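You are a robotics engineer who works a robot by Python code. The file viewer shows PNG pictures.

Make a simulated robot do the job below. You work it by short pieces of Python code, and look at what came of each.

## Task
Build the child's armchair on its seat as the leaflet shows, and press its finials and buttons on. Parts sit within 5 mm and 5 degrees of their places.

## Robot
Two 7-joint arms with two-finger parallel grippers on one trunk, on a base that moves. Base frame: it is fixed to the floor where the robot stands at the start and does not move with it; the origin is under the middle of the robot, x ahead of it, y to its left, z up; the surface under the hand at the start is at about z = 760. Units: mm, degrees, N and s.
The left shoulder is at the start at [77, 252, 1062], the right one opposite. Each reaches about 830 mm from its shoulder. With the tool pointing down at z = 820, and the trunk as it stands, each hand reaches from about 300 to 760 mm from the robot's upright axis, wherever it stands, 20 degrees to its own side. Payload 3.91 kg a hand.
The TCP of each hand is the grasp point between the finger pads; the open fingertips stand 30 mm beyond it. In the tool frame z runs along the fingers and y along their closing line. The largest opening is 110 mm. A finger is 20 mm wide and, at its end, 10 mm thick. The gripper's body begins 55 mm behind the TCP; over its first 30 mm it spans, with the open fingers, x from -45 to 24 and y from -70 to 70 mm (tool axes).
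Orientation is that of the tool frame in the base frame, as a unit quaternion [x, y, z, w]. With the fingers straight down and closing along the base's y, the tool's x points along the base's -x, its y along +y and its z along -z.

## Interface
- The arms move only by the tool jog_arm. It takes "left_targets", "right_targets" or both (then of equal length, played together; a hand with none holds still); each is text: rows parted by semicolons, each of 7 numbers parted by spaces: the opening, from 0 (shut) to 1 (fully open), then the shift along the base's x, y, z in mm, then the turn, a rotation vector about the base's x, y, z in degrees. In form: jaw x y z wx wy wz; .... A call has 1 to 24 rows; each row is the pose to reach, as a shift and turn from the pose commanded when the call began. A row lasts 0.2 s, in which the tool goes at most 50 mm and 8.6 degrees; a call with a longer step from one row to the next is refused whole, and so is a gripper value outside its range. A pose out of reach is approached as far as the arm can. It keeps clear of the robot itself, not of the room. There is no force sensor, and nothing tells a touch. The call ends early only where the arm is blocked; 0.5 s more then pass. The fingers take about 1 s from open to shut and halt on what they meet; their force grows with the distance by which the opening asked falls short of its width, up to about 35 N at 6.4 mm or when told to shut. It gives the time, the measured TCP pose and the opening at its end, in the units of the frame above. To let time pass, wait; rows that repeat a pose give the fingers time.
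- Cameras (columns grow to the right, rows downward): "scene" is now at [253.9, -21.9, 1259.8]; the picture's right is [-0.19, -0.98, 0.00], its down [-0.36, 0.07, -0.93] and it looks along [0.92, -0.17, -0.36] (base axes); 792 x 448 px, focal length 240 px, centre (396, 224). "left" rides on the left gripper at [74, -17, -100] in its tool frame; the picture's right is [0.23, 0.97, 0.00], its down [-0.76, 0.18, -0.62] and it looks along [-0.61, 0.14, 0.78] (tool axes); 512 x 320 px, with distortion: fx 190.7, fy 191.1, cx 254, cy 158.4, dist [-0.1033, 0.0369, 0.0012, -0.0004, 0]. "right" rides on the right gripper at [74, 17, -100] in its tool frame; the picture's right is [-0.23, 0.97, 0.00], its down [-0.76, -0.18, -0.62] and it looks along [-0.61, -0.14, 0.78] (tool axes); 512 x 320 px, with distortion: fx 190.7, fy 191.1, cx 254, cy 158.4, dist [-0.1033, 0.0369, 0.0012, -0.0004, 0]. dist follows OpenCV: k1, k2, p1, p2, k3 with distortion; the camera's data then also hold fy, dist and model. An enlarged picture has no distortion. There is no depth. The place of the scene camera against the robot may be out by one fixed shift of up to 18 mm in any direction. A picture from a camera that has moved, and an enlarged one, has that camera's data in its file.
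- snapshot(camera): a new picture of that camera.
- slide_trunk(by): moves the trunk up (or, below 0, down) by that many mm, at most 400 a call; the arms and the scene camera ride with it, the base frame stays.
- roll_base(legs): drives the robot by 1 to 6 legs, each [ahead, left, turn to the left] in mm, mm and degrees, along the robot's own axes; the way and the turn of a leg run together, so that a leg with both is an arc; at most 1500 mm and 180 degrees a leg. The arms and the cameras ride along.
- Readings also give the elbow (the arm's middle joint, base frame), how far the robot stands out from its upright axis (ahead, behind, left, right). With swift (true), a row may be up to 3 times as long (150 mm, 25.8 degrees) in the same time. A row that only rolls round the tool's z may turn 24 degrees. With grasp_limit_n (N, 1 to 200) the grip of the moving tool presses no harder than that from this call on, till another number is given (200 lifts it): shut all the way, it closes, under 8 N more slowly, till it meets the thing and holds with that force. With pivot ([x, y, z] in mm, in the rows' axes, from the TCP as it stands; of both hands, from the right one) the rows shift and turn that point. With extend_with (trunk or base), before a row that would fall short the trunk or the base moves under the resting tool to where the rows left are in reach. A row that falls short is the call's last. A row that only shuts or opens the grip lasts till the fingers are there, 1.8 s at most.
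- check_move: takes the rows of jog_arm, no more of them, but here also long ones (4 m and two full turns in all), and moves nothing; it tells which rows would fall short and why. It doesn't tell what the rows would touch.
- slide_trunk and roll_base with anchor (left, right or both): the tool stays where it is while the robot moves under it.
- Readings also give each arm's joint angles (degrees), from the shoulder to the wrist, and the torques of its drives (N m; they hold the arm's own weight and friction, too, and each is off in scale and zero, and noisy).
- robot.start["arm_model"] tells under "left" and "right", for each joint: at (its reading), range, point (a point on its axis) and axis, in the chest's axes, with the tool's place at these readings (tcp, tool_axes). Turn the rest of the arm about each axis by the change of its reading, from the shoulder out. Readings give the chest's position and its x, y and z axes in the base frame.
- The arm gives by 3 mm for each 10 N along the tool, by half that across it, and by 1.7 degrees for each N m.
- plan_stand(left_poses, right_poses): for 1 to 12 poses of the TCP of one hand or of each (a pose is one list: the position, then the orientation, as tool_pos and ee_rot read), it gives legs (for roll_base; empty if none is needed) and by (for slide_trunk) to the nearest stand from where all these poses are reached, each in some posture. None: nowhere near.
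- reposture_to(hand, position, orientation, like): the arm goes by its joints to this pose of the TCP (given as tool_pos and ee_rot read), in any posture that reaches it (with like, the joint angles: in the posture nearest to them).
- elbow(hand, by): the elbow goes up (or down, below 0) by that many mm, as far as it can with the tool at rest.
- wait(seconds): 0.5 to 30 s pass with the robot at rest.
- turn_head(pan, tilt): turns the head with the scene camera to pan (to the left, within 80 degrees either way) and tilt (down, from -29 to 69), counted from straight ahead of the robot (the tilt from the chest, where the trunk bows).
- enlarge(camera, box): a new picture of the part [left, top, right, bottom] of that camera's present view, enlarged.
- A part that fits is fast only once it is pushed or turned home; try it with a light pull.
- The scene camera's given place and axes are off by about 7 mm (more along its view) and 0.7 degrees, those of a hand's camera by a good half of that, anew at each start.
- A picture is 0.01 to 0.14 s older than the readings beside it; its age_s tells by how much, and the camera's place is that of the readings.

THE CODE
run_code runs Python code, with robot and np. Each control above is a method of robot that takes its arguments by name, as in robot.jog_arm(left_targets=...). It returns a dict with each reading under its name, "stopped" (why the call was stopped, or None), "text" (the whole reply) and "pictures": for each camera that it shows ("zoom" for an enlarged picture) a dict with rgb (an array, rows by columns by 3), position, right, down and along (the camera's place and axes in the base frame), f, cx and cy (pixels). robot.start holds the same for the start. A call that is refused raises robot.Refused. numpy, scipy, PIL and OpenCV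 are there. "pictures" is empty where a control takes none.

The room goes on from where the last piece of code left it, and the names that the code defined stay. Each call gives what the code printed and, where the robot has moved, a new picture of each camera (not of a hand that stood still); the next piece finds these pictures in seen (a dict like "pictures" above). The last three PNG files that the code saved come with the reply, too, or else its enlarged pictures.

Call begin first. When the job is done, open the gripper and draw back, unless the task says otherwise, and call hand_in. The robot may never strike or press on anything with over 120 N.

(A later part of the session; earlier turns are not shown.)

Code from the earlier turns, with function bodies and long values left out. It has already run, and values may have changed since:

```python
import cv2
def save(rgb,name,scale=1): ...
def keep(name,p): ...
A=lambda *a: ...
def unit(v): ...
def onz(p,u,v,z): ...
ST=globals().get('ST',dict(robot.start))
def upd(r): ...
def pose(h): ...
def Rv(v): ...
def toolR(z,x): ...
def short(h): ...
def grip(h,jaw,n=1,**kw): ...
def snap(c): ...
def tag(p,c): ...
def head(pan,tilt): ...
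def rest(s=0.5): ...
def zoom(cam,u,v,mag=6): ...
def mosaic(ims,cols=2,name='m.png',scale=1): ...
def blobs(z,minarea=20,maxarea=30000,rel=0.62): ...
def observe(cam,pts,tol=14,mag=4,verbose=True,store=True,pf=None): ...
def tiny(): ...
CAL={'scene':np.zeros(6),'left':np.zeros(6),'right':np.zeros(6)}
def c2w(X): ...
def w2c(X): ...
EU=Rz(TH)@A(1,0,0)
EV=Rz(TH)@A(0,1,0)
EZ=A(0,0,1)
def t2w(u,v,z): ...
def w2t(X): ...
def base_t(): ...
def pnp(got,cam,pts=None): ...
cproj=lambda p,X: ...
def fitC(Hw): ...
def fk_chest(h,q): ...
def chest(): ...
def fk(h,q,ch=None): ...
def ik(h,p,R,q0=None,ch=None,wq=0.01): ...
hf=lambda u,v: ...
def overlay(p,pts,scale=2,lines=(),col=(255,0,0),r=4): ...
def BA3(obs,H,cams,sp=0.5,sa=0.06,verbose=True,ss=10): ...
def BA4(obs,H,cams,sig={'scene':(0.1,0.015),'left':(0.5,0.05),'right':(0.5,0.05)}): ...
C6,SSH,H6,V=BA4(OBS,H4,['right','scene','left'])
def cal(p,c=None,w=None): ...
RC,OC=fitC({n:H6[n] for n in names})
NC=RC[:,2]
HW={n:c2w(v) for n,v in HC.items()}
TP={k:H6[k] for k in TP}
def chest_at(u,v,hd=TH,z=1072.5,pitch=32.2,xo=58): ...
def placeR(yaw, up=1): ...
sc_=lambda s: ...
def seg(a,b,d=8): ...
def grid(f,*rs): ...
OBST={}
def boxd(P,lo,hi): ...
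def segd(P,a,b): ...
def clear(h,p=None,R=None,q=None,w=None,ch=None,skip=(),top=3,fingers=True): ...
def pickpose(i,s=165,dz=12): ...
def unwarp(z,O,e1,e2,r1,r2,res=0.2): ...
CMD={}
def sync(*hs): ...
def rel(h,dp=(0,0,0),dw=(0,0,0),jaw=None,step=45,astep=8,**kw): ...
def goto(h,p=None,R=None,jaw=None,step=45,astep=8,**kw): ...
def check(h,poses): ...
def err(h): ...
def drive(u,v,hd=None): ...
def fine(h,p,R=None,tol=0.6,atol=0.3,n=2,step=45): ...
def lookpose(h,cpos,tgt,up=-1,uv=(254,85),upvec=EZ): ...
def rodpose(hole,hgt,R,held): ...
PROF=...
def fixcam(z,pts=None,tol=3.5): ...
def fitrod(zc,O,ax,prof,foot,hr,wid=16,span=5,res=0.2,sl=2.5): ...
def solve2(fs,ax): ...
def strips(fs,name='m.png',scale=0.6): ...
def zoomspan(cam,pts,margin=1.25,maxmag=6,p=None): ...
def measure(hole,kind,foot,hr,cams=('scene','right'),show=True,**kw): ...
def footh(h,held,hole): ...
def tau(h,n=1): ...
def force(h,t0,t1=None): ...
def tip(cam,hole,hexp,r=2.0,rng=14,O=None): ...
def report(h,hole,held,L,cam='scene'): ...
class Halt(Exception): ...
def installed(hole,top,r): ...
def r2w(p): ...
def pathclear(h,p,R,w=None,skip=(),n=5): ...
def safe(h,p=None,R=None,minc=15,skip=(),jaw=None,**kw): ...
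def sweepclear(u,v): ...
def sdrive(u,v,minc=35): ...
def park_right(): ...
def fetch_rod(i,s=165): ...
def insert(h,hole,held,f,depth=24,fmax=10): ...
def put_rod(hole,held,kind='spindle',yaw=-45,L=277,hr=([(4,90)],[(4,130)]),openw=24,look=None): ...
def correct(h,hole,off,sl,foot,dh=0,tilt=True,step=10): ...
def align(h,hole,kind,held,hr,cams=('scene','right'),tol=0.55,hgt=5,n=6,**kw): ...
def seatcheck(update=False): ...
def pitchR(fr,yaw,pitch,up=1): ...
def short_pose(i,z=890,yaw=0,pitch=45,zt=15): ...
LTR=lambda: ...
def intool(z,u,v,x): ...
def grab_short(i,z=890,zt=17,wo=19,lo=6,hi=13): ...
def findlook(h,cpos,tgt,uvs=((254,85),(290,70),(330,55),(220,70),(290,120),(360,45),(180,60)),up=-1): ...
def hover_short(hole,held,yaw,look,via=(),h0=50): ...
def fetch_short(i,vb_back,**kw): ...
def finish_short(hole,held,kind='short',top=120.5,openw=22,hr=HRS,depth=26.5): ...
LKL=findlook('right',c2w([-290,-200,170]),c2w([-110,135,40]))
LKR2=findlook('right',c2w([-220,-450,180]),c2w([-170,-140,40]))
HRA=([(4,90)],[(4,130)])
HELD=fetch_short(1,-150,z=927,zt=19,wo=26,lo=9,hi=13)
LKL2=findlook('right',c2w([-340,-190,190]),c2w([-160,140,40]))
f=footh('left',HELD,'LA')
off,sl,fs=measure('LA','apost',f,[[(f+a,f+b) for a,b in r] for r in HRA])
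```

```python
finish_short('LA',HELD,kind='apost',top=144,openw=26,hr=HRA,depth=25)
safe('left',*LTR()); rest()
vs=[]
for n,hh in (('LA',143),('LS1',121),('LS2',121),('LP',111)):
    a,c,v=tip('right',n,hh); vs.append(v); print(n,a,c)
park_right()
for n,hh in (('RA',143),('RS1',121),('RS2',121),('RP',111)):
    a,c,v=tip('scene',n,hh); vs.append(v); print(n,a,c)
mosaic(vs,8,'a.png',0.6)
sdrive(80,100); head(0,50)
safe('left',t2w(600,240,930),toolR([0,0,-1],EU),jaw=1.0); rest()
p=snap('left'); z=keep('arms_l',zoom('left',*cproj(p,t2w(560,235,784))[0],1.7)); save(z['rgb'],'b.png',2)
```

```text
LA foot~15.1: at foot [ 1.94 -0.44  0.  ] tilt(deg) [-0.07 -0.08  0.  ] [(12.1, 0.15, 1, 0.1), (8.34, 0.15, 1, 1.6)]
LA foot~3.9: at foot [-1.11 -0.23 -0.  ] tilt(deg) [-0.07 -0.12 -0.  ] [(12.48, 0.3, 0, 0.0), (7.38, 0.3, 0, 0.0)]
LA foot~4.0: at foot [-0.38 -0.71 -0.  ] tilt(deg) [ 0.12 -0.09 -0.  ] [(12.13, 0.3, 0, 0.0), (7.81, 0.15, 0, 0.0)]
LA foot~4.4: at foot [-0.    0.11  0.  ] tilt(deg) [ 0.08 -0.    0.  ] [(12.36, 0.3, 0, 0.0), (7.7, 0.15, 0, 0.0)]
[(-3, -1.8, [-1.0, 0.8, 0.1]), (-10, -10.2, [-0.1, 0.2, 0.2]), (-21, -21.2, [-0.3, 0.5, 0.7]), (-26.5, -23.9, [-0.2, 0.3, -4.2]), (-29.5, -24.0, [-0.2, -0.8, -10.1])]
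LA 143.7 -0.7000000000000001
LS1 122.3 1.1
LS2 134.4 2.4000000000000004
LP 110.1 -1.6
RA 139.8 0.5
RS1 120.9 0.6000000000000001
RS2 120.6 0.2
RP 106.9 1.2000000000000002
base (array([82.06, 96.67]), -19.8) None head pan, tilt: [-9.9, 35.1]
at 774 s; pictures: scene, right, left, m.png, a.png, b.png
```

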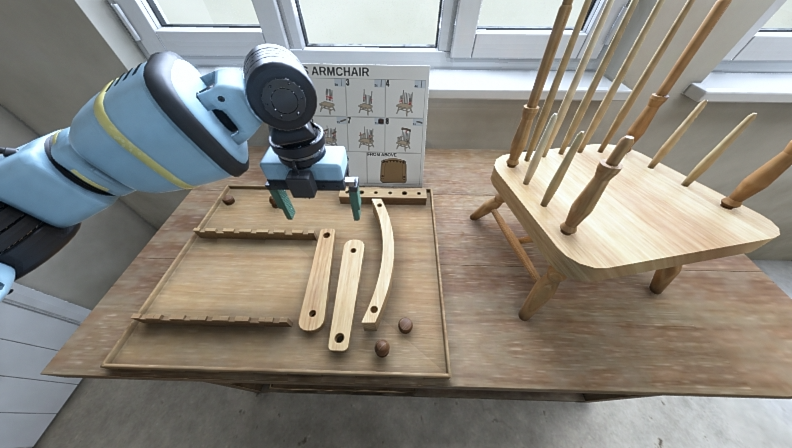

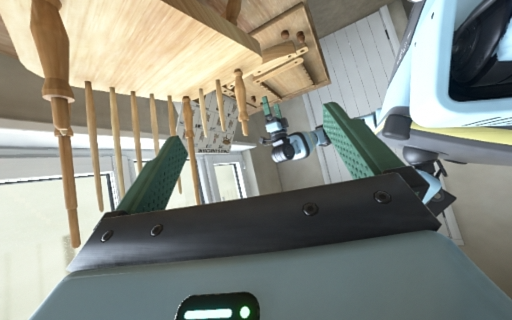

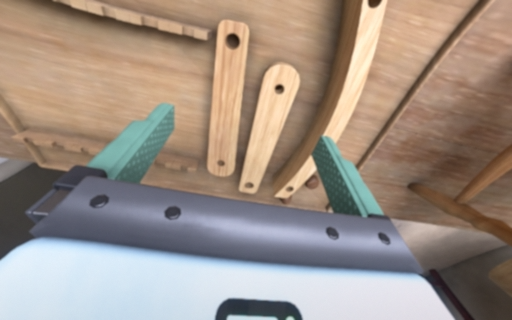

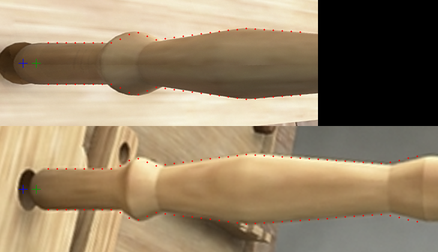

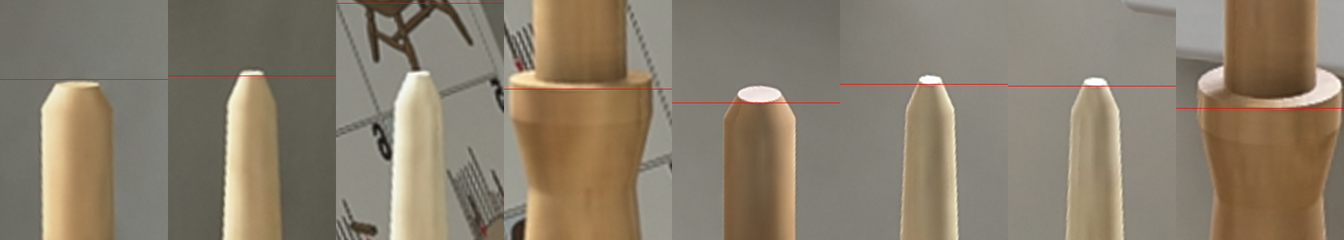

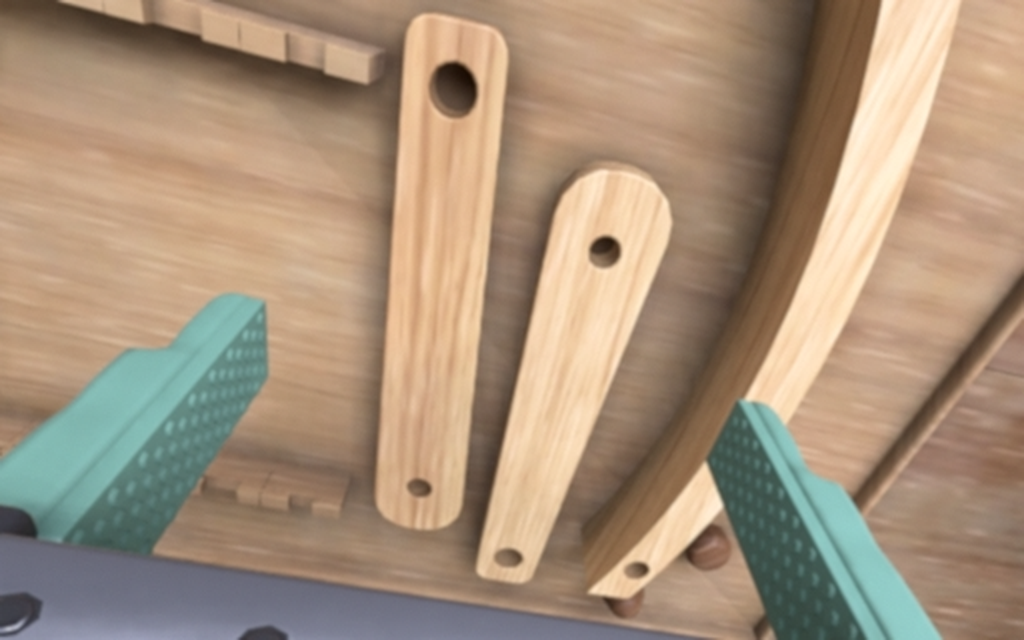

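```python
safe('left',t2w(560,440,1000)); head(0,45); rest()
p=snap('scene'); z=cal(zoomspan('scene',[t2w(390,300,784),t2w(740,300,784),t2w(390,40,784),t2w(740,110,820)],1.05))
im=unwarp(z,t2w(0,0,784),EU,-EV,(380,750),(-310,-30),0.25).copy()
for u in range(400,750,20):
    x=int((u-380)*4); cv2.line(im,(x,0),(x,10),(255,0,0),1); cv2.putText(im,str(u),(x-14,24),0,0.45,(255,0,0),1)
for v in range(40,310,20):
    y=int((310-v)*4); cv2.line(im,(0,y),(10,y),(255,0,0),1); cv2.putText(im,str(v),(12,y+4),0,0.45,(255,0,0),1)
save(im,'a.png',0.9)
g=observe('scene',TP,pf=cproj,tol=5,store=False,mag=6)
for n,o in g.items():
    zc=cal(o['z']); X=onz(zc,o['u'],o['v'],816 if n[0]=='c' else 784); print(n,w2t(X),'r',o['a']/zc['f']*((X-zc['position'])@zc['along']))
head(-30,10); rest(); p=snap('scene'); ims=[]
for hh in (235,300):
    z=cal(zoom('scene',*cproj(p,HW['LP']+NC*hh)[0],6)); e=unit(np.cross(NC,HW['LP']-z['position']))
    ims.append(unwarp(z,HW['LP'],e,NC,(-20,20),(hh-15,hh+15),0.08)[::-1])
mosaic(ims,2,'b.png')
```

```text
scene 6 ['a1f', 'a2b', 'c1', 'a1b', 'a2f', 'c2']
a1f [463.5  263.81 784.  ] r 7.886443729391691
a2b [422.11 207.26 784.  ] r 10.19515298682545
c1 [461.12 147.63 816.  ] r 7.1368032273954265
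a1b [643.45 273.06 784.  ] r 8.971675776247416
a2f [602.42 205.79 784.  ] r 6.777305972893287
c2 [710.75 152.52 816.  ] r 6.595409947462006
at 779 s; pictures: scene, left, a.png, b.png
```

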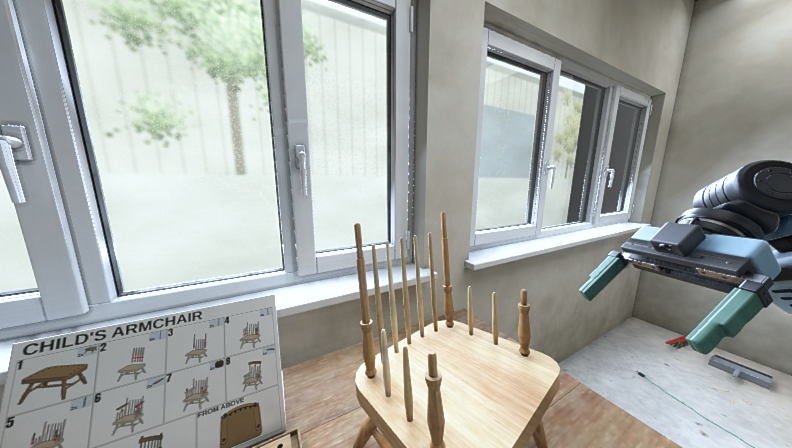

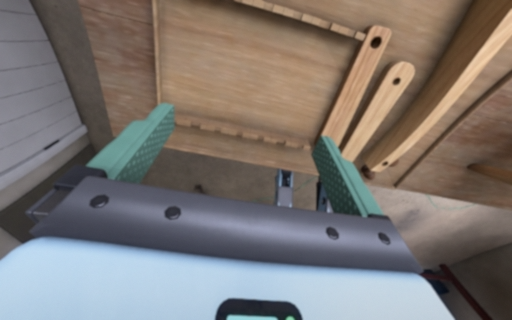

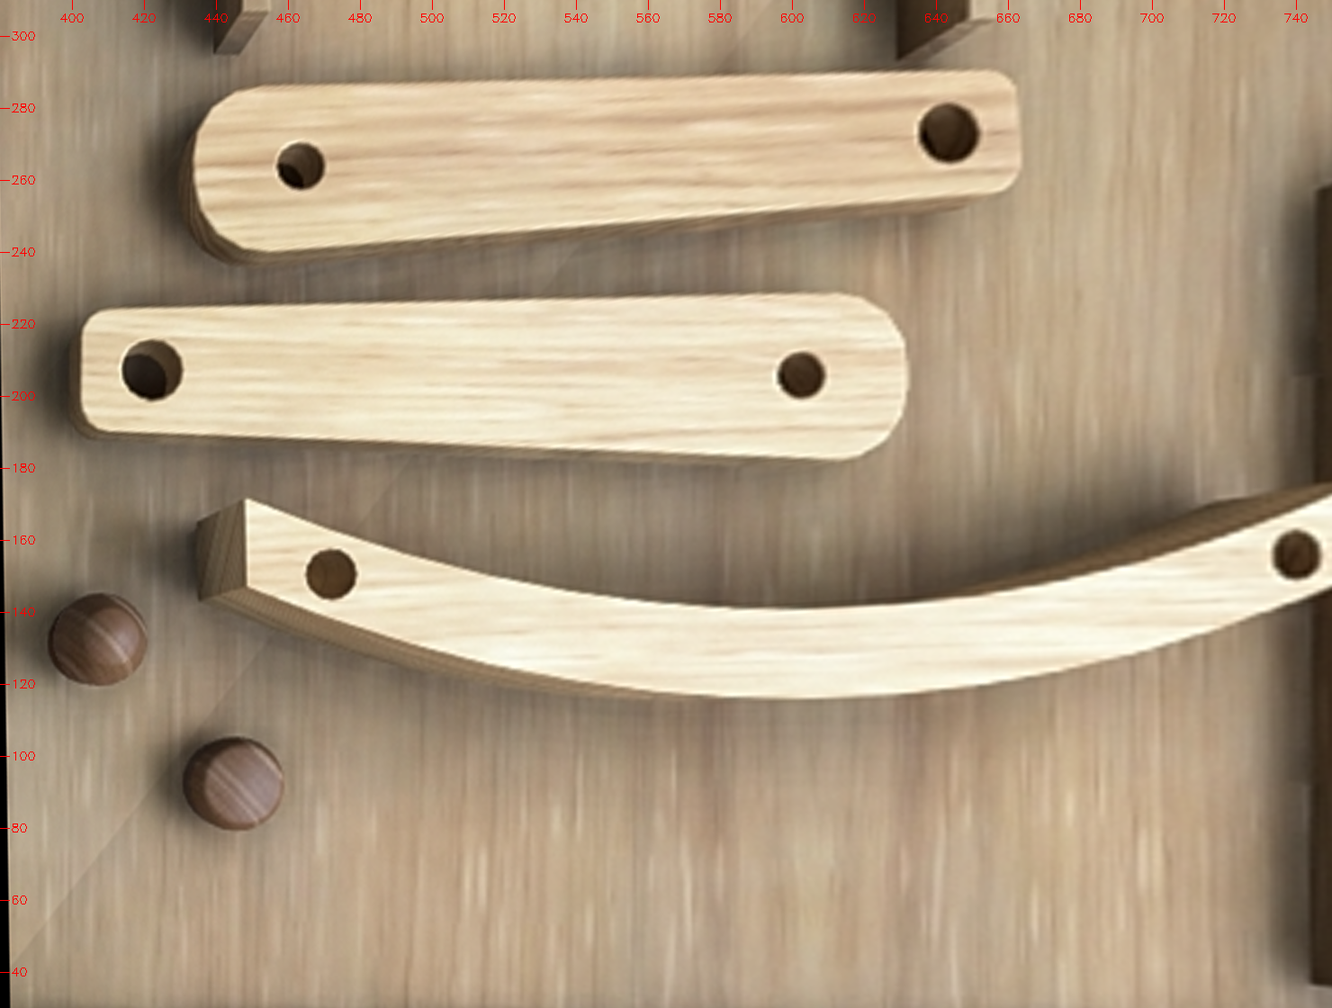

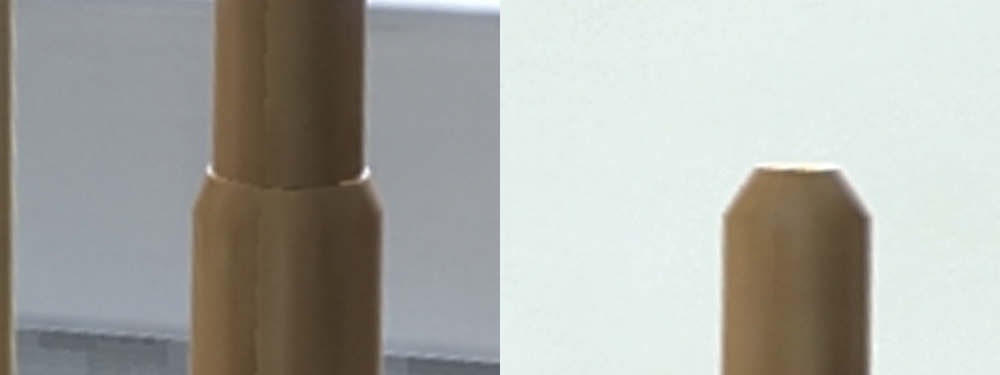

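```python
PROF['post']=([0,2,26,33,40,72,117,129,134,134.1,256.5,259,259.1,322,326],[6,7.7,7.7,11.5,8.3,12.5,8.7,11.5,11.5,7.6,7.6,6.6,6,6,3.4])
def armframe(b,f):
    x=unit(A(b)-A(f)); x[2]=0; x=unit(x); return np.stack([x,np.cross(EZ,x),EZ],1)
A1=(t2w(643.45,273.1,784),t2w(463.5,263.85,784)); A2=(t2w(422.15,207.3,784),t2w(602.45,205.85,784))
OBST['crest']=(np.array([t2w(u,129+21.5*((u-586)/125)**2,z) for u in np.arange(440,735,6) for z in (780,804)]),12)
def arm_pick(AR,s=118,pitch=55):
    F=armframe(*AR); R=pitchR(F,0,pitch); a=np.radians(pitch)
    p=AR[0]-F[:,0]*s; p[2]=768+30*np.sin(a)+10*np.cos(a); return p,R
p,R=arm_pick(A1); print(clear('left',p,R,w=49))
head(10,50)
safe('left',p+A(0,0,120),R,jaw=49/110); safe('left',p+A(0,0,30),R,step=25); print(fine('left',p+A(0,0,30),R,tol=0.9,n=2))
z=cal(zoom('left',250,100,1.8)); F=armframe(*A1)
edges=[seg(A1[0]+F[:,1]*sg*17.4,A1[1]+F[:,1]*sg*22.8) for sg in(-1,1)]
tp,tR=pose('left'); fp=[tp+tR@A(x,y*24.5,30)-A(0,0,30) for x in(-10,10) for y in (-1,1)]
save(overlay(z,list(A1),2,edges),'a.png')
```

```text
[(11, 'finger', 'table'), (29, 'body', 'crest'), (275, 'finger', 'leaflet')]
(array([ 1.11, -0.8 ,  0.01]), array([ 0.25,  0.04, -0.52]))
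at 786 s; pictures: scene, left, a.png
```

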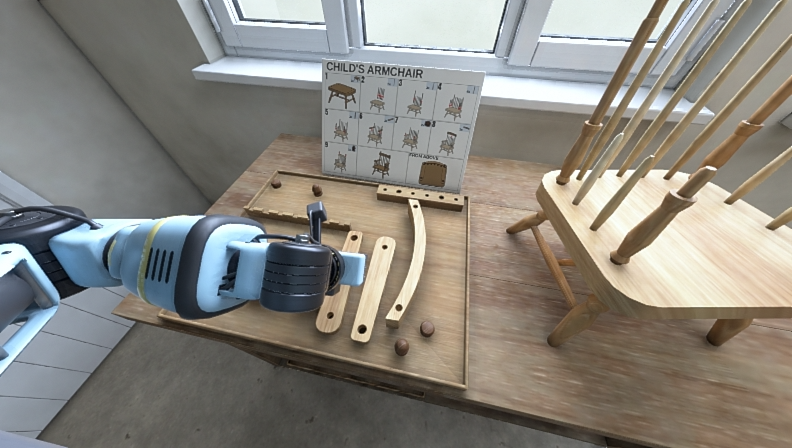

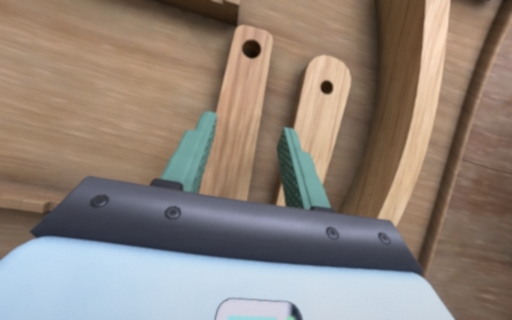

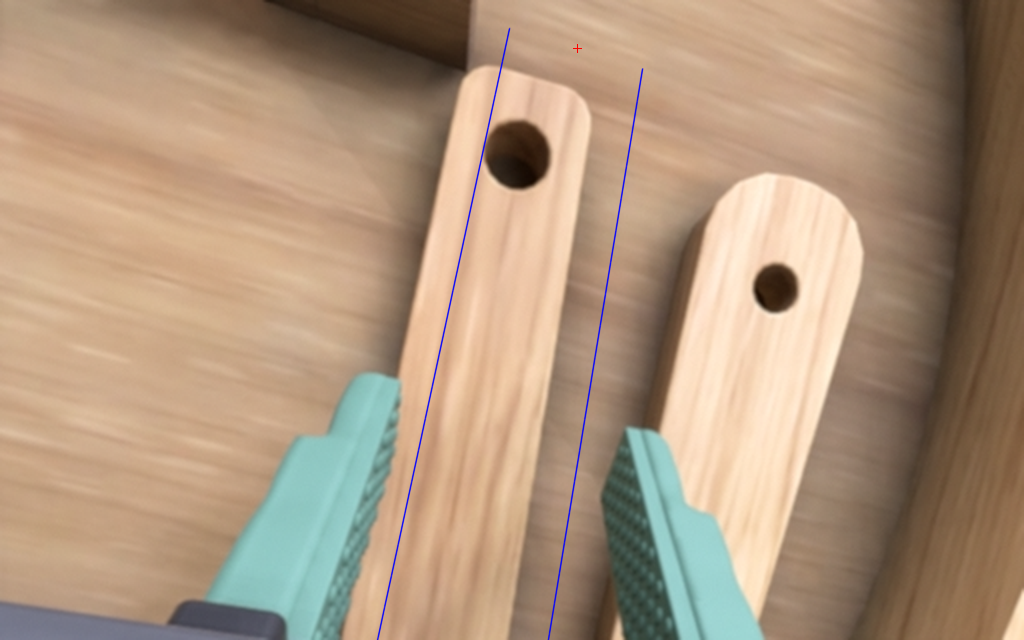

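```python
print(short('left')); print({k:v for k,v in z.items() if k!='rgb'}); print(CAL,SSH)
p=snap('scene'); zs=cal(zoomspan('scene',[t2w(390,300,784),t2w(740,300,784),t2w(390,100,784),t2w(740,110,820)],1.05))
save(overlay(zs,list(TP.values()),1.3,edges),'a.png')
pl=snap('left'); save(overlay(cal(pl),list(TP.values()),2,edges),'b.png')
```

```text
left p=[584.5  68.9 828.3] z=[ 0.55 -0.17 -0.82] x=[ 0.78 -0.23  0.58] w=48.7 q=[94.1, 45.5, -88.8, 134.2, 30.4, -90.8, -88.9] elbow=[552.7, 401.2, 996.3]
{'position': array([592.76,  80.29, 948.55]), 'right': array([-0.11, -0.98,  0.13]), 'down': array([-0.99,  0.12,  0.07]), 'along': array([-0.08, -0.13, -0.99]), 'f': 317.8, 'cx': 262.4, 'cy': 265.4, 'age_s': 0.031, 'cam': 'left', 'tool': (array([584.5,  68.9, 828.3]), array([[ 0.78, -0.29,  0.55],
       [-0.23, -0.96, -0.17],
       [ 0.58,  0.  , -0.82]])), 'base': [110.4, 61.8, -19.8], 'head': [10.1, 50.0], 'chest': [160.3, 45.8, 1112.8]}
{'scene': array([-4.31,  4.51,  5.86, -0.57, -0.18, -0.3 ]), 'left': array([ 4.32, -0.82,  4.43,  0.29, -0.05,  0.2 ]), 'right': array([2.58, 0.29, 3.19, 0.3 , 0.28, 0.29])} [ 9.28  1.13 -5.42]
at 786 s; pictures: a.png, b.png
```

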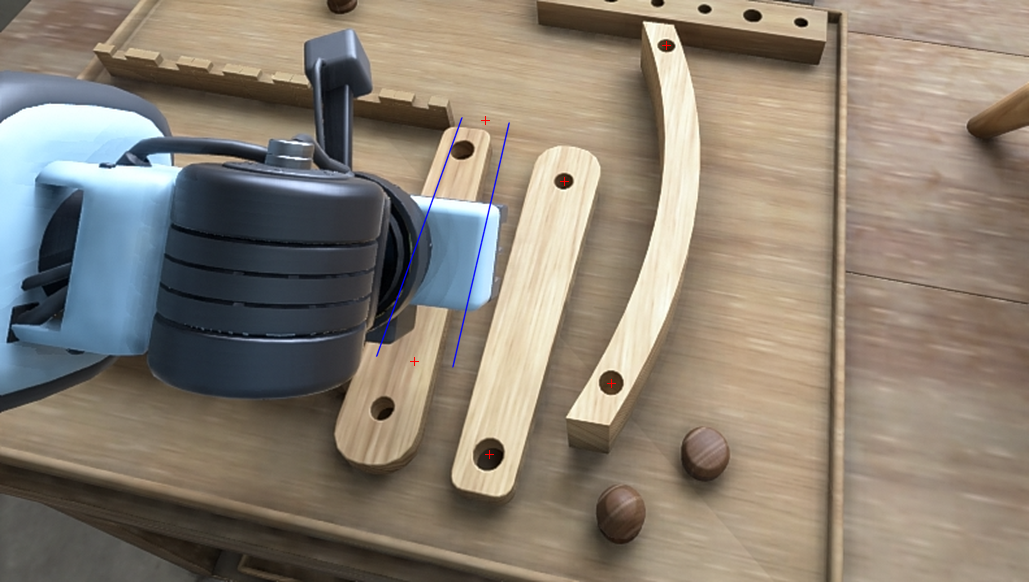

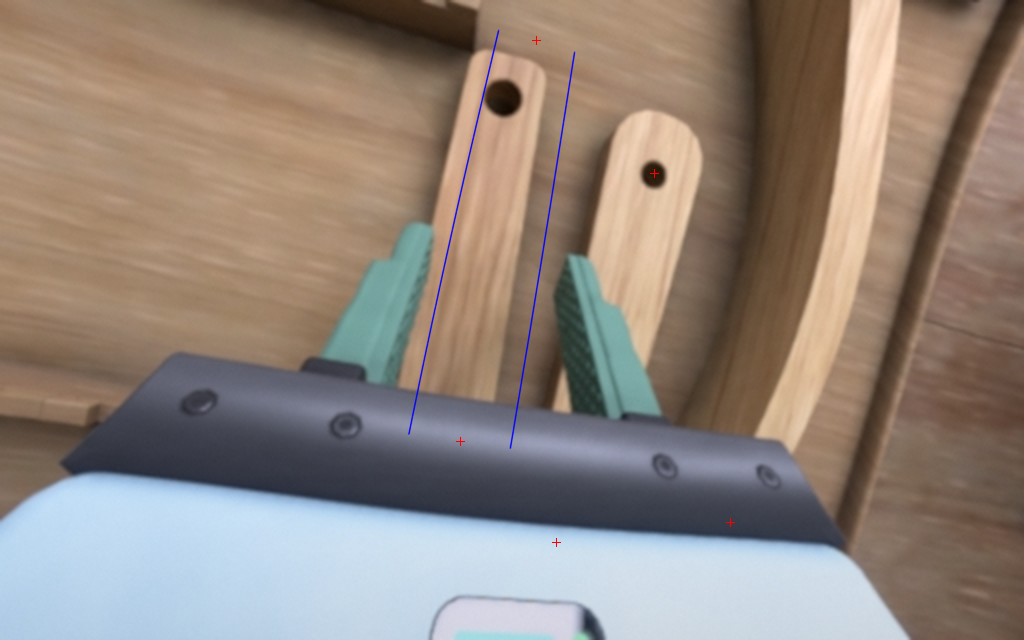

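```python
rel('left',[0,0,90],step=25); safe('left',t2w(540,440,960)); rest()
def findarm(b,f,tol=8):
    g=observe('scene',{'b':b,'f':f},pf=cproj,tol=tol,store=False,mag=6,verbose=False)
    out=tuple(onz(cal(g[n]['z']),g[n]['u'],g[n]['v'],784) for n in 'bf'); print('arm',w2t(out[0]),w2t(out[1]),np.linalg.norm(out[0]-out[1])); return out
f13=sc_(1.3)
A1=findarm(onz(zs,*f13(462,149),784),onz(zs,*f13(382,408),784)); A2=findarm(*A2)
rest(2); A1=findarm(*A1)
tiny()
```

```text
arm [614.56 281.27 784.  ] [434.63 272.29 784.  ] 180.1552531219813
arm [422.14 207.28 784.  ] [602.42 205.88 784.  ] 180.29412261731693
arm [614.57 281.29 784.  ] [434.65 272.27 784.  ] 180.14561669470936
at 791 s; pictures: scene, left, t.png
```

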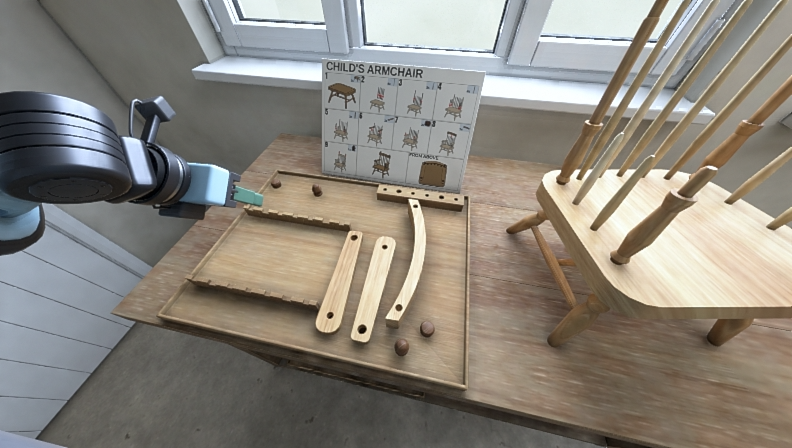

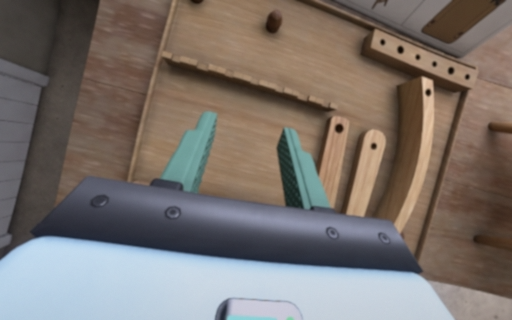

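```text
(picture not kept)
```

```python
def verify_hole(cam,X,z,tol=2.0):
    g=observe(cam,{'x':X},pf=cproj,tol=12,store=False,mag=3,verbose=False)
    if not g: raise Halt('hole not seen')
    d=onz(cal(g['x']['z']),g['x']['u'],g['x']['v'],z)-X; print('hole seen off by',w2t(d))
    if np.linalg.norm(d)>tol: raise Halt('moved')
    return d
def guarded(h,dp,n=3,fmax=5,step=6):
    t0=tau(h)
    for k in range(n):
        rel(h,A(dp)/n,step=step); F=force(h,t0)
        if np.linalg.norm(F)>fmax: rel(h,-A(dp)/n); raise Halt(f'touched {F}')
p,R=arm_pick(A1,s=112)
safe('left',p+A(0,0,110),R,jaw=53/110); safe('left',p+A(0,0,28),R,step=25); print(fine('left',p+A(0,0,28),R,tol=1.2,n=1))
d=verify_hole('left',A1[0],784,2.5)
pz=pose('left')[0]; guarded('left',p+d-pz,3)
grip('left',0); rest(); gp=pose('left'); print(short('left'),err('left'),gp[0]-p)
pl=snap('left'); zg=keep('armgrip0',zoom('left',*cproj(pl,A1[0])[0],3))
rel('left',[0,0,25],step=8); rel('left',[0,0,100],step=25); rest()
zg2=keep('armgrip1',zoom('left',*cproj(pl,A1[0])[0],3)); print([(b['u'],b['v']) for b in blobs(zg)],[(b['u'],b['v']) for b in blobs(zg2)],ST['left_width'])
mosaic([zg,zg2])
```

```text
(array([-0.37,  0.65,  0.81]), array([0.17, 0.19, 0.1 ]))
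hole seen off by [ 0.94 -0.83  0.  ]
left p=[568.   84.4 800.4] z=[ 0.54 -0.17 -0.82] x=[ 0.78 -0.25  0.57] w=40.7 q=[89.9, 47.2, -91.5, 135.8, 24.7, -89.7, -87.6] elbow=[542.2, 414.8, 979.6] (array([0.82, 4.14, 0.67]), array([-0.06,  0.05, -0.14])) [0.87 0.25 2.09]
[] [(np.float64(331.03118503118503), np.float64(282.03534303534303))] 40.7
at 802 s; pictures: scene, left, m.png
```

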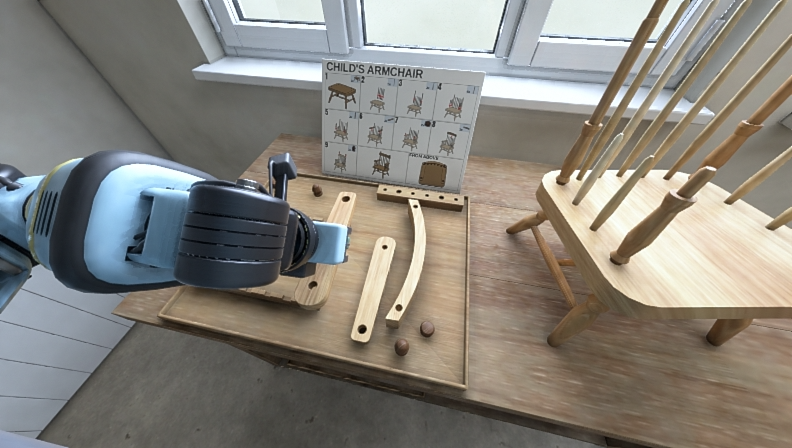

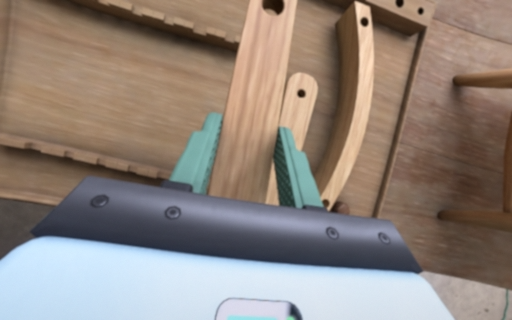

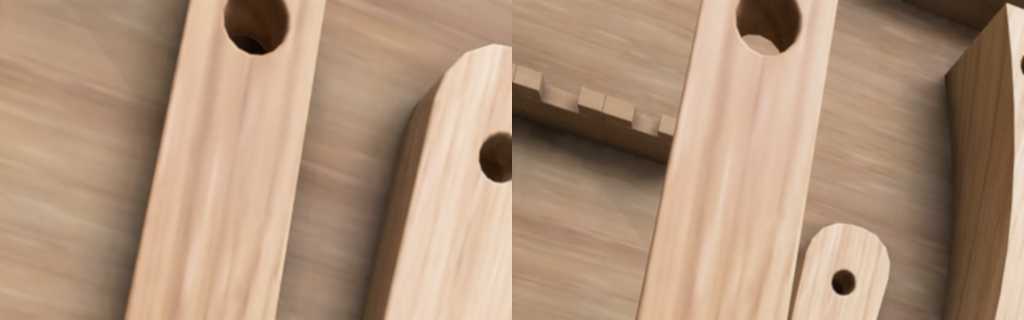

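```python
F=armframe(*A1); ARM=(gp[1].T@(A1[0]+d-gp[0]),gp[1].T@F); print(ARM)   # top of the rear hole, and the arm's axes, in the tool frame
safe('left',t2w(520,330,1100))
r=upd(robot.slide_trunk(by=130)); sync(); print(r['stopped'],ST['chest position'],ST['chest axes'],ST['trunk travel left (down, up)'],base_t())
print(short('left')); print(short('right'))
def arm_pose(side,hgt,off=(0,0),ARM_=None,tilt=0):
    """tool pose with the arm's underside hgt above the seat"""
    a=ARM_ or ARM; x=unit(HW[side+'P']-HW[side+'A']); F=np.stack([x,np.cross(NC,x),NC],1)@Rv([0,tilt,0])
    R=F@a[1].T; return HW[side+'P']+NC*(hgt+18)+RC@A(*off,0)-R@a[0],R
cp,cR=chest(); (u0,v0),_=base_t()
for side,vs_ in (('L',(-280,-380)),('R',(-560,-650))):
  for vb in vs_:
    for ub in (80,20):
      ch=(cp+t2w(ub-u0,vb-v0,0),cR); q=None
      for hgt in (320,110):
        p,R=arm_pose(side,hgt); q,e=ik('left',p,R,q,ch); pts=fk('left',q,ch)[2]
        print(side,ub,vb,hgt,q.round(),round(e,1),'wrist',w2t(pts[5]).round(),'elbow',w2t(pts[3]).round(),clear('left',p,R,q,ch=ch,top=1))
print(w2t(cal(snap('scene'))['position']))
tiny()
```

```text
(array([82.81,  1.3 , 77.37]), array([[ 0.82, -0.  ,  0.57],
       [-0.  , -1.  , -0.  ],
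       [ 0.57,  0.  , -0.82]]))
None [108.7, 63.7, 1248.8] [[0.9222, -0.3335, -0.1957], [0.3401, 0.9404, 0.0], [0.184, -0.0665, 0.9807]] [-498.0, 16.0] (array([82.1 , 96.26]), -19.8)
left p=[ 603.2  132.1 1228.4] z=[ 0.55 -0.17 -0.82] x=[ 0.78 -0.25  0.57] w=40.7 q=[98.7, 50.6, -58.7, 126.3, 71.1, -105.1, -111.2] elbow=[513.4, 441.6, 1249.5]
right p=[ 263.  -487.  1297.6] z=[ 0.45  0.58 -0.68] x=[-0.46 -0.49 -0.74] w=110.1 q=[29.5, 83.5, 22.1, 95.1, 131.4, -103.8, -42.9] elbow=[-39.7, -502.6, 1226.3]
L 80 -280 320 [ 111.   26.  -64.   87.   69. -108. -121.] 0.0 wrist [ 539. -127. 1469.] elbow [ 399.   97. 1309.] [(90, 'finger', 'in_LP')]
L 80 -280 110 [  90.   34.  -72.  106.   56.  -94. -109.] 0.0 wrist [ 517. -131. 1260.] elbow [ 382.  138. 1194.] [(9, 'body', 'in_LA')]
L 20 -280 320 [ 112.   20.  -66.   69.   66. -102. -131.] 0.0 wrist [ 539. -127. 1469.] elbow [ 349.   63. 1318.] [(90, 'finger', 'in_LP')]
L 20 -280 110 [  91.   29.  -73.   90.   55.  -89. -117.] 0.0 wrist [ 517. -131. 1260.] elbow [ 337.  111. 1200.] [(9, 'body', 'in_LA')]
L 80 -380 320 [ 109.   38.  -61.   89.   71. -107. -130.] 0.0 wrist [ 539. -127. 1469.] elbow [ 367.   61. 1295.] [(90, 'finger', 'in_LP')]
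L 80 -380 110 [  86.   48.  -68.  109.   59.  -89. -119.] 0.0 wrist [ 517. -131. 1260.] elbow [ 331.  105. 1194.] [(9, 'body', 'in_LA')]
L 20 -380 320 [ 111.   31.  -64.   73.   67. -101. -139.] 0.0 wrist [ 539. -127. 1469.] elbow [ 326.   26. 1306.] [(90, 'finger', 'in_LP')]
L 20 -380 110 [  89.   42.  -69.   94.   58.  -85. -126.] 0.0 wrist [ 517. -131. 1260.] elbow [ 297.   75. 1197.] [(9, 'body', 'in_LA')]
R 80 -560 320 [ 113.   21.  -67.   71.   64. -106. -123.] 0.0 wrist [ 594. -408. 1469.] elbow [ 407. -213. 1320.] [(90, 'finger', 'in_RP')]
R 80 -560 110 [  92.   29.  -74.   92.   54.  -94. -108.] 0.0 wrist [ 573. -413. 1260.] elbow [ 396. -166. 1203.] [(9, 'body', 'in_RA')]
R 20 -560 320 [ 115.   11.  -69.   47.   61.  -98. -135.] 0.0 wrist [ 594. -408. 1469.] elbow [ 355. -267. 1335.] [(90, 'finger', 'in_RP')]
R 20 -560 110 [  94.   23.  -75.   74.   54.  -88. -117.] 0.0 wrist [ 573. -413. 1260.] elbow [ 351. -203. 1212.] [(9, 'body', 'in_RA')]
R 80 -650 320 [ 111.   31.  -65.   74.   65. -105. -130.] 0.0 wrist [ 594. -408. 1469.] elbow [ 386. -245. 1310.] [(90, 'finger', 'in_RP')]
R 80 -650 110 [  90.   41.  -71.   95.   56.  -90. -116.] 0.0 wrist [ 573. -413. 1260.] elbow [ 360. -197. 1201.] [(9, 'body', 'in_RA')]
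R 20 -650 320 [ 114.   22.  -68.   52.   62.  -97. -141.] 0.0 wrist [ 594. -408. 1469.] elbow [ 344. -298. 1327.] [(90, 'finger', 'in_RP')]
R 20 -650 110 [  92.   33.  -72.   77.   55.  -85. -124.] 0.0 wrist [ 573. -413. 1260.] elbow [ 326. -235. 1208.] [(9, 'body', 'in_RA')]
[ 215.7   123.42 1390.08]
at 806 s; pictures: scene, right, left, t.png
```

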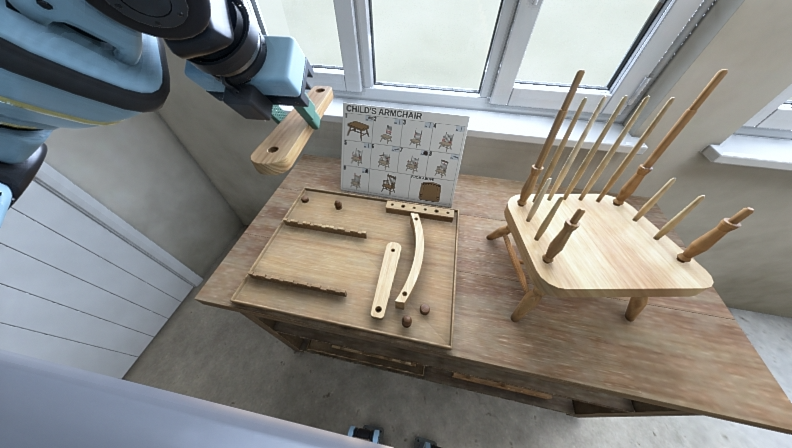

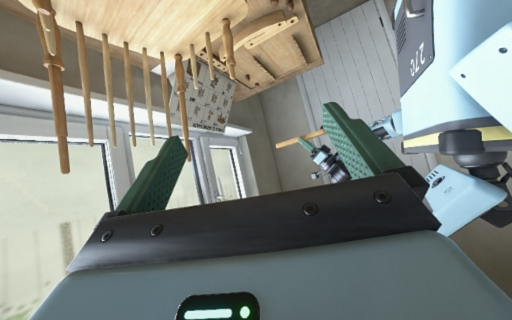

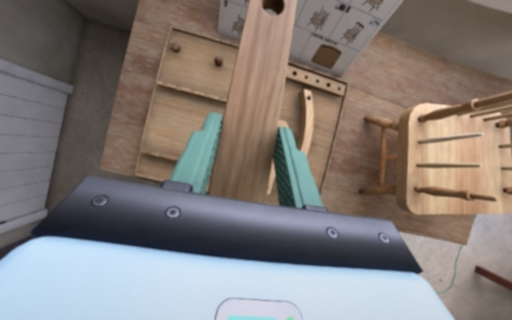

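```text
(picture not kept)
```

```python
for s_ in 'LR':
    OBST['in_%sA'%s_]=(seg(HW[s_+'A']+NC*10,HW[s_+'A']+NC*99,4),11.5); OBST['in_%sAt'%s_]=(seg(HW[s_+'A']+NC*110,HW[s_+'A']+NC*137+RC[:,0]*2,4),6)
CARRY={}
_clear=clear
def clear(h,p=None,R=None,q=None,w=None,ch=None,skip=(),top=3,fingers=True,carry=True):
    out=_clear(h,p,R,q,w,ch,skip,99,fingers)
    if carry and h in CARRY and 'carry' not in skip:
        if p is None: p,R,_,_=fk(h,q if q is not None else ST[h+'_joint angles'],ch)
        P=p+CARRY[h][0]@R.T
        for n,(O,r) in OBST.items():
            if n in skip: continue
            out.append((int(round(np.linalg.norm(np.array(O)[:,None]-P[None],axis=2).min()-r-CARRY[h][1])),'held',n))
    return sorted(out)[:top]
def carry_arm(a): CARRY['left']=(np.array([a[0]+a[1]@A(x,y,-9) for x in np.arange(-200,12,12) for y in (-13,13)]),10)
carry_arm(ARM)
safe('left',t2w(500,330,1250)); sdrive(90,-300); head(10,25)
LKA=findlook('right',c2w([-250,-190,230]),c2w([-70,135,190]))
safe('right',*LKA); rest()
def pin(n,kind,hr,cams=('scene','right'),**kw):
    off,sl,fs=measure(n,kind,-24,hr,cams,show=False,span=8,**kw); return off,sl,fs
PINS={}; allf=[]
for n,kind,r in (('LP','post',[(20,295)]),('LS2','short',[(10,112)]),('LS1','short',[(10,112)]),('LA','apost',[(20,135)])):
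    off,sl,fs=pin(n,kind,[r,r]); PINS[n]=(off,sl); allf+=fs; print('   at 130:',(off+sl*130)@RC)
strips(allf,scale=0.45)
```

```text
base (array([  90.95, -291.13]), -19.7) None head pan, tilt: [10.1, 50.0]
look (254, 85) [ 593.72 -355.41 1213.75] [ 73.  32. -40. 102.  94. -66. -20.]
LP foot~-24.0: at foot [-1.68 -0.13  0.  ] tilt(deg) [ 1.38  0.1  -0.  ] [(8.15, -0.3, 0, 0.0), (7.15, 0.3, 0, 0.0)]
   at 130: [ 1.46  0.1  -0.  ]
LS2 foot~-24.0: at foot [-1.06 -0.1   0.  ] tilt(deg) [ 0.02 -0.13 -0.  ] [(11.19, 0.3, 0, 0.0), (7.02, 0.3, 0, 0.0)]
   at 130: [-1.02 -0.39 -0.  ]
LS1 foot~-24.0: at foot [-1.37 -0.15 -0.  ] tilt(deg) [ 0.35  0.13 -0.  ] [(11.07, 0.15, 0, 0.0), (5.15, 0.3, 0, 0.0)]
   at 130: [-0.57  0.14 -0.  ]
LA foot~-24.0: at foot [-0.95 -0.13 -0.  ] tilt(deg) [0.67 0.06 0.  ] [(11.82, 0.15, 0, 0.0), (4.33, 0, 0, 0.0)]
   at 130: [ 0.56  0.   -0.  ]
at 816 s; pictures: scene, right, left, m.png
```

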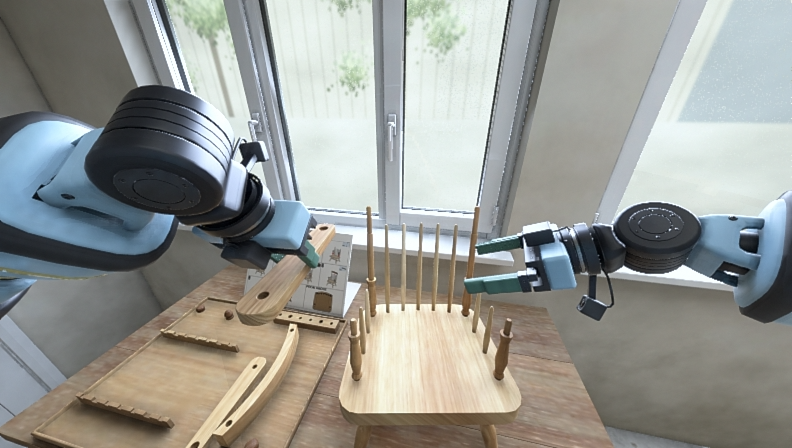

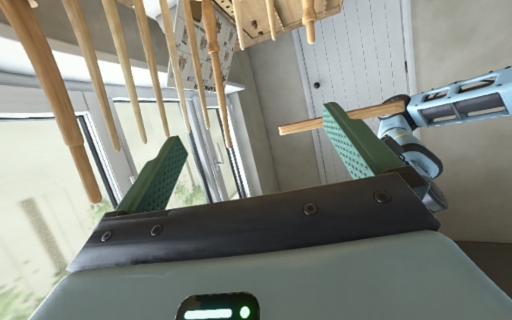

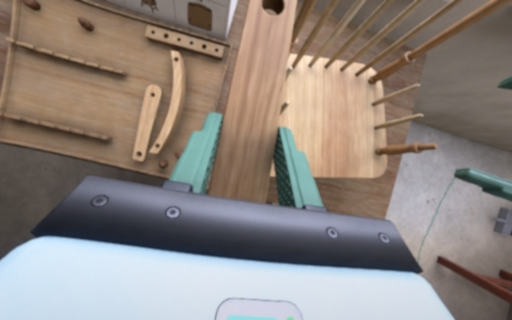

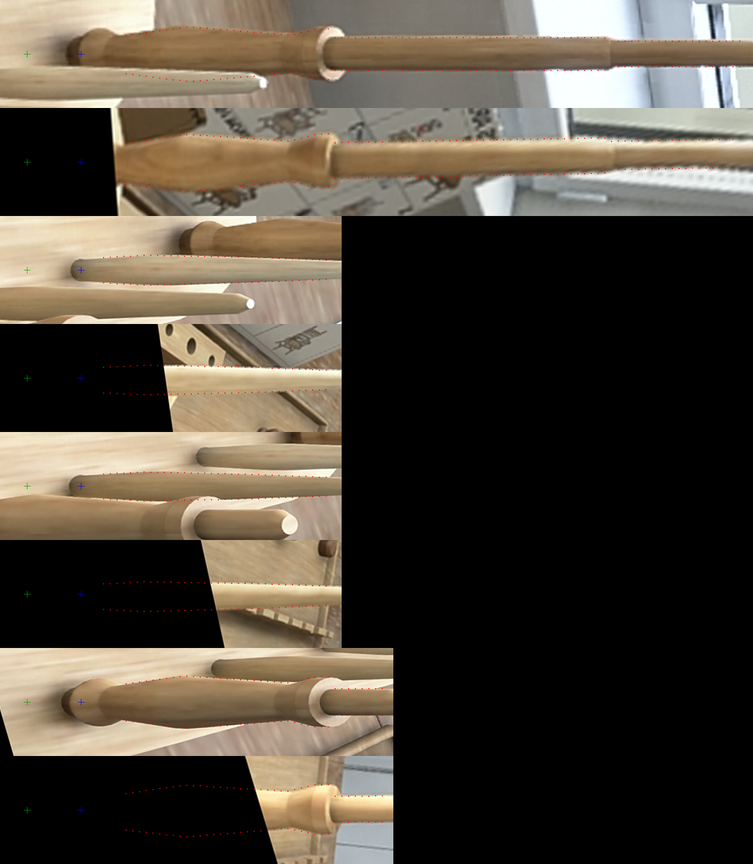

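```python
LKA=findlook('right',c2w([-250,-240,190]),c2w([-60,135,160]),uvs=((254,100),(280,95),(230,100)))
safe('right',*LKA)
p,R=arm_pose('L',345,(6.5,0))
print(safe('left',p-RC[:,0]*60+RC[:,1]*70,R)); print(safe('left',p,R,step=25)); goto('left',p-NC*29,step=15); rest(); print(short('left'))
def arm_now(a=None):
    a=a or ARM; p,R=pose('left'); F=R@a[1]; return p+R@a[0],F
T,F=arm_now(); print(w2c(T),F.T@RC)
und=[T-F[:,2]*18-F[:,0]*s for s in (0,60.2,120.4,180.6)]
zr=cal(zoomspan('right',und+[HW['LP']+NC*280],1.3)); zs=cal(zoomspan('scene',[T,T-F[:,0]*180,HW['LP']+NC*280],1.3))
save(overlay(zr,und,2.5)[::-1,::-1].copy(),'a.png'); save(overlay(zs,[T,T-F[:,0]*180.6],1.3),'b.png')
```

```text
look (254, 100) [ 594.01 -402.53 1170.36] [-62. 131.  69. 100. 154. -35. -62.]
(76, 'held', 'in_LP')
(36, 'held', 'in_LP')
left p=[ 557.  -330.7 1296.3] z=[ 0.47 -0.12 -0.88] x=[ 0.85 -0.2   0.48] w=40.7 q=[119.9, 31.7, -79.2, 88.8, 80.0, -97.4, -118.7] elbow=[397.4, -32.5, 1345.1]
[  7.93 125.19 332.62] [[ 1.   -0.08  0.  ]
 [ 0.08  1.   -0.  ]
 [-0.    0.    1.  ]]
at 822 s; pictures: scene, right, left, a.png, b.png
```

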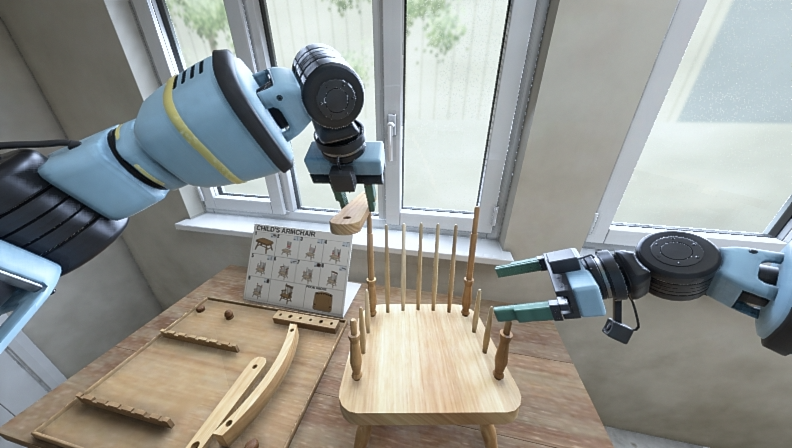

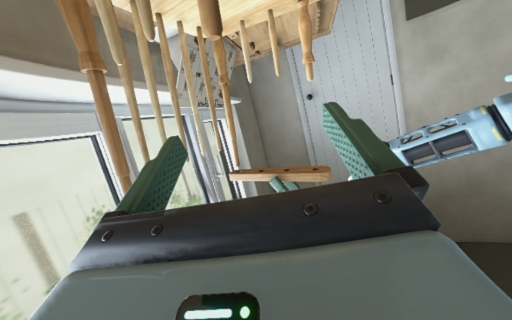

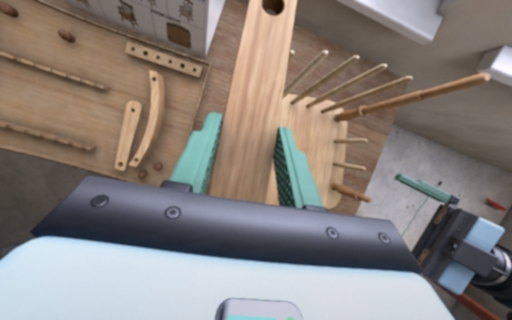

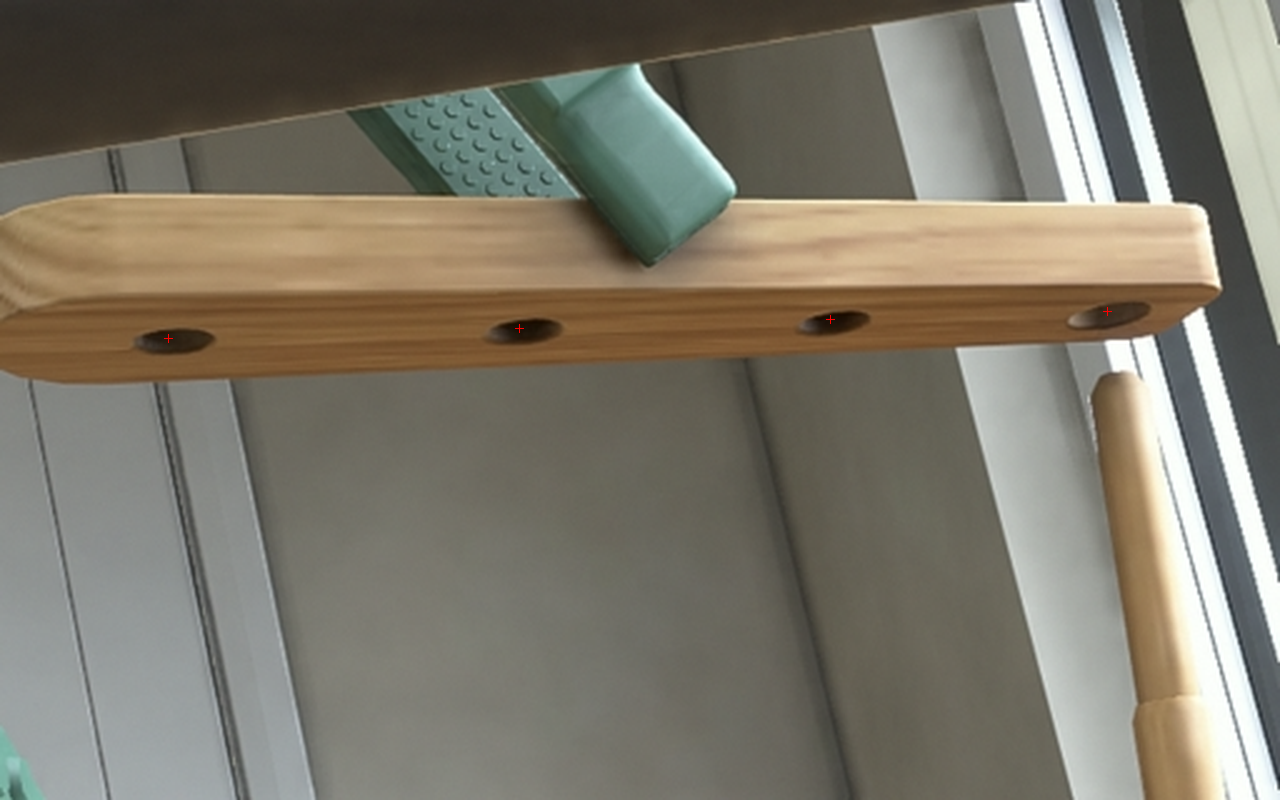

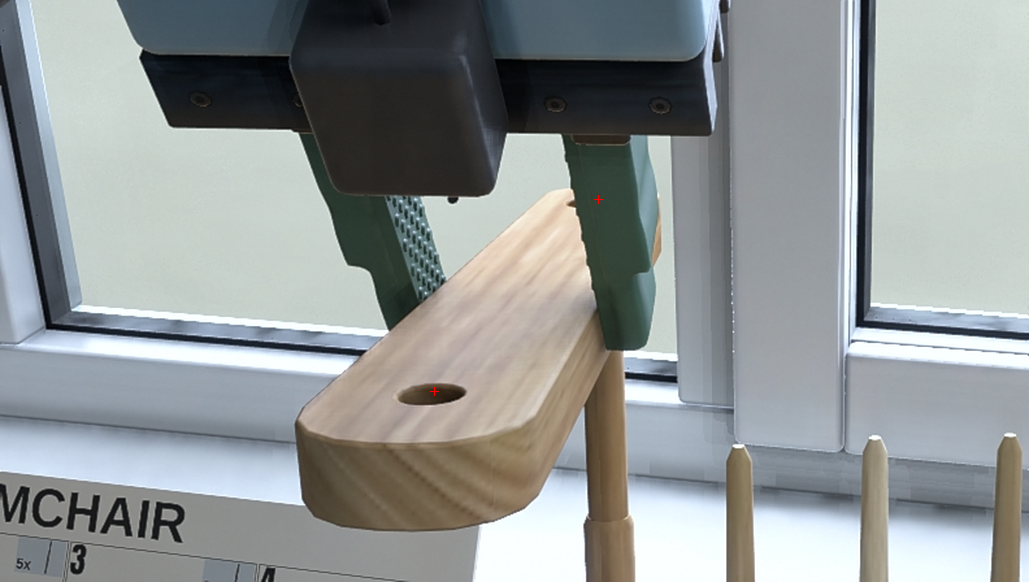

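```python
def descend(hts,slope=(1.38,0.1),fmax=3.0,step=4,t0=None):
    """lower the held armrest to these underside heights, along the post's lean"""
    t0=tau('left',2) if t0 is None else t0
    for h in hts:
        rest(); T,F=arm_now(); cur=w2c(T)[2]-18; dz=h-cur
        rel('left',RC@A(np.radians(slope[0])*dz,np.radians(slope[1])*dz,dz),step=step); rest(); Fo=force('left',t0)@RC; T,F=arm_now()
        print(h,'read',w2c(T)-A(0,0,18),'F',Fo)
        if Fo[2]<-fmax or np.hypot(*Fo[:2])>fmax+1.5: return False,t0
    return True,t0
ok,t0=descend([299,293,275,245,238,234,230,222])
pl=snap('left'); T,F=arm_now(); zl=zoom('left',*cproj(pl,T)[0],3); 
zr=zoomspan('right',[T+NC*30,T-NC*50],1.3,maxmag=4)
mosaic([zl,zr['rgb'][::-1,::-1]])
```

```text
299 read [  7.9  124.42 299.64] F [-0.38 -0.37  0.46]
293 read [  8.66 125.42 291.78] F [-0.15 -0.2   0.14]
275 read [  7.25 125.43 276.14] F [-0.38  0.04  0.53]
245 read [  5.31 124.37 243.86] F [-0.59 -0.09  0.97]
238 read [  6.1  124.62 238.82] F [-0.18 -0.    0.23]
234 read [  6.06 125.02 231.53] F [-0.52 -0.    0.94]
230 read [  6.03 124.91 232.05] F [-0.66 -0.05  0.68]
222 read [  5.96 123.5  221.28] F [ 0.05 -0.06  0.14]
at 839 s; pictures: scene, left, m.png
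```

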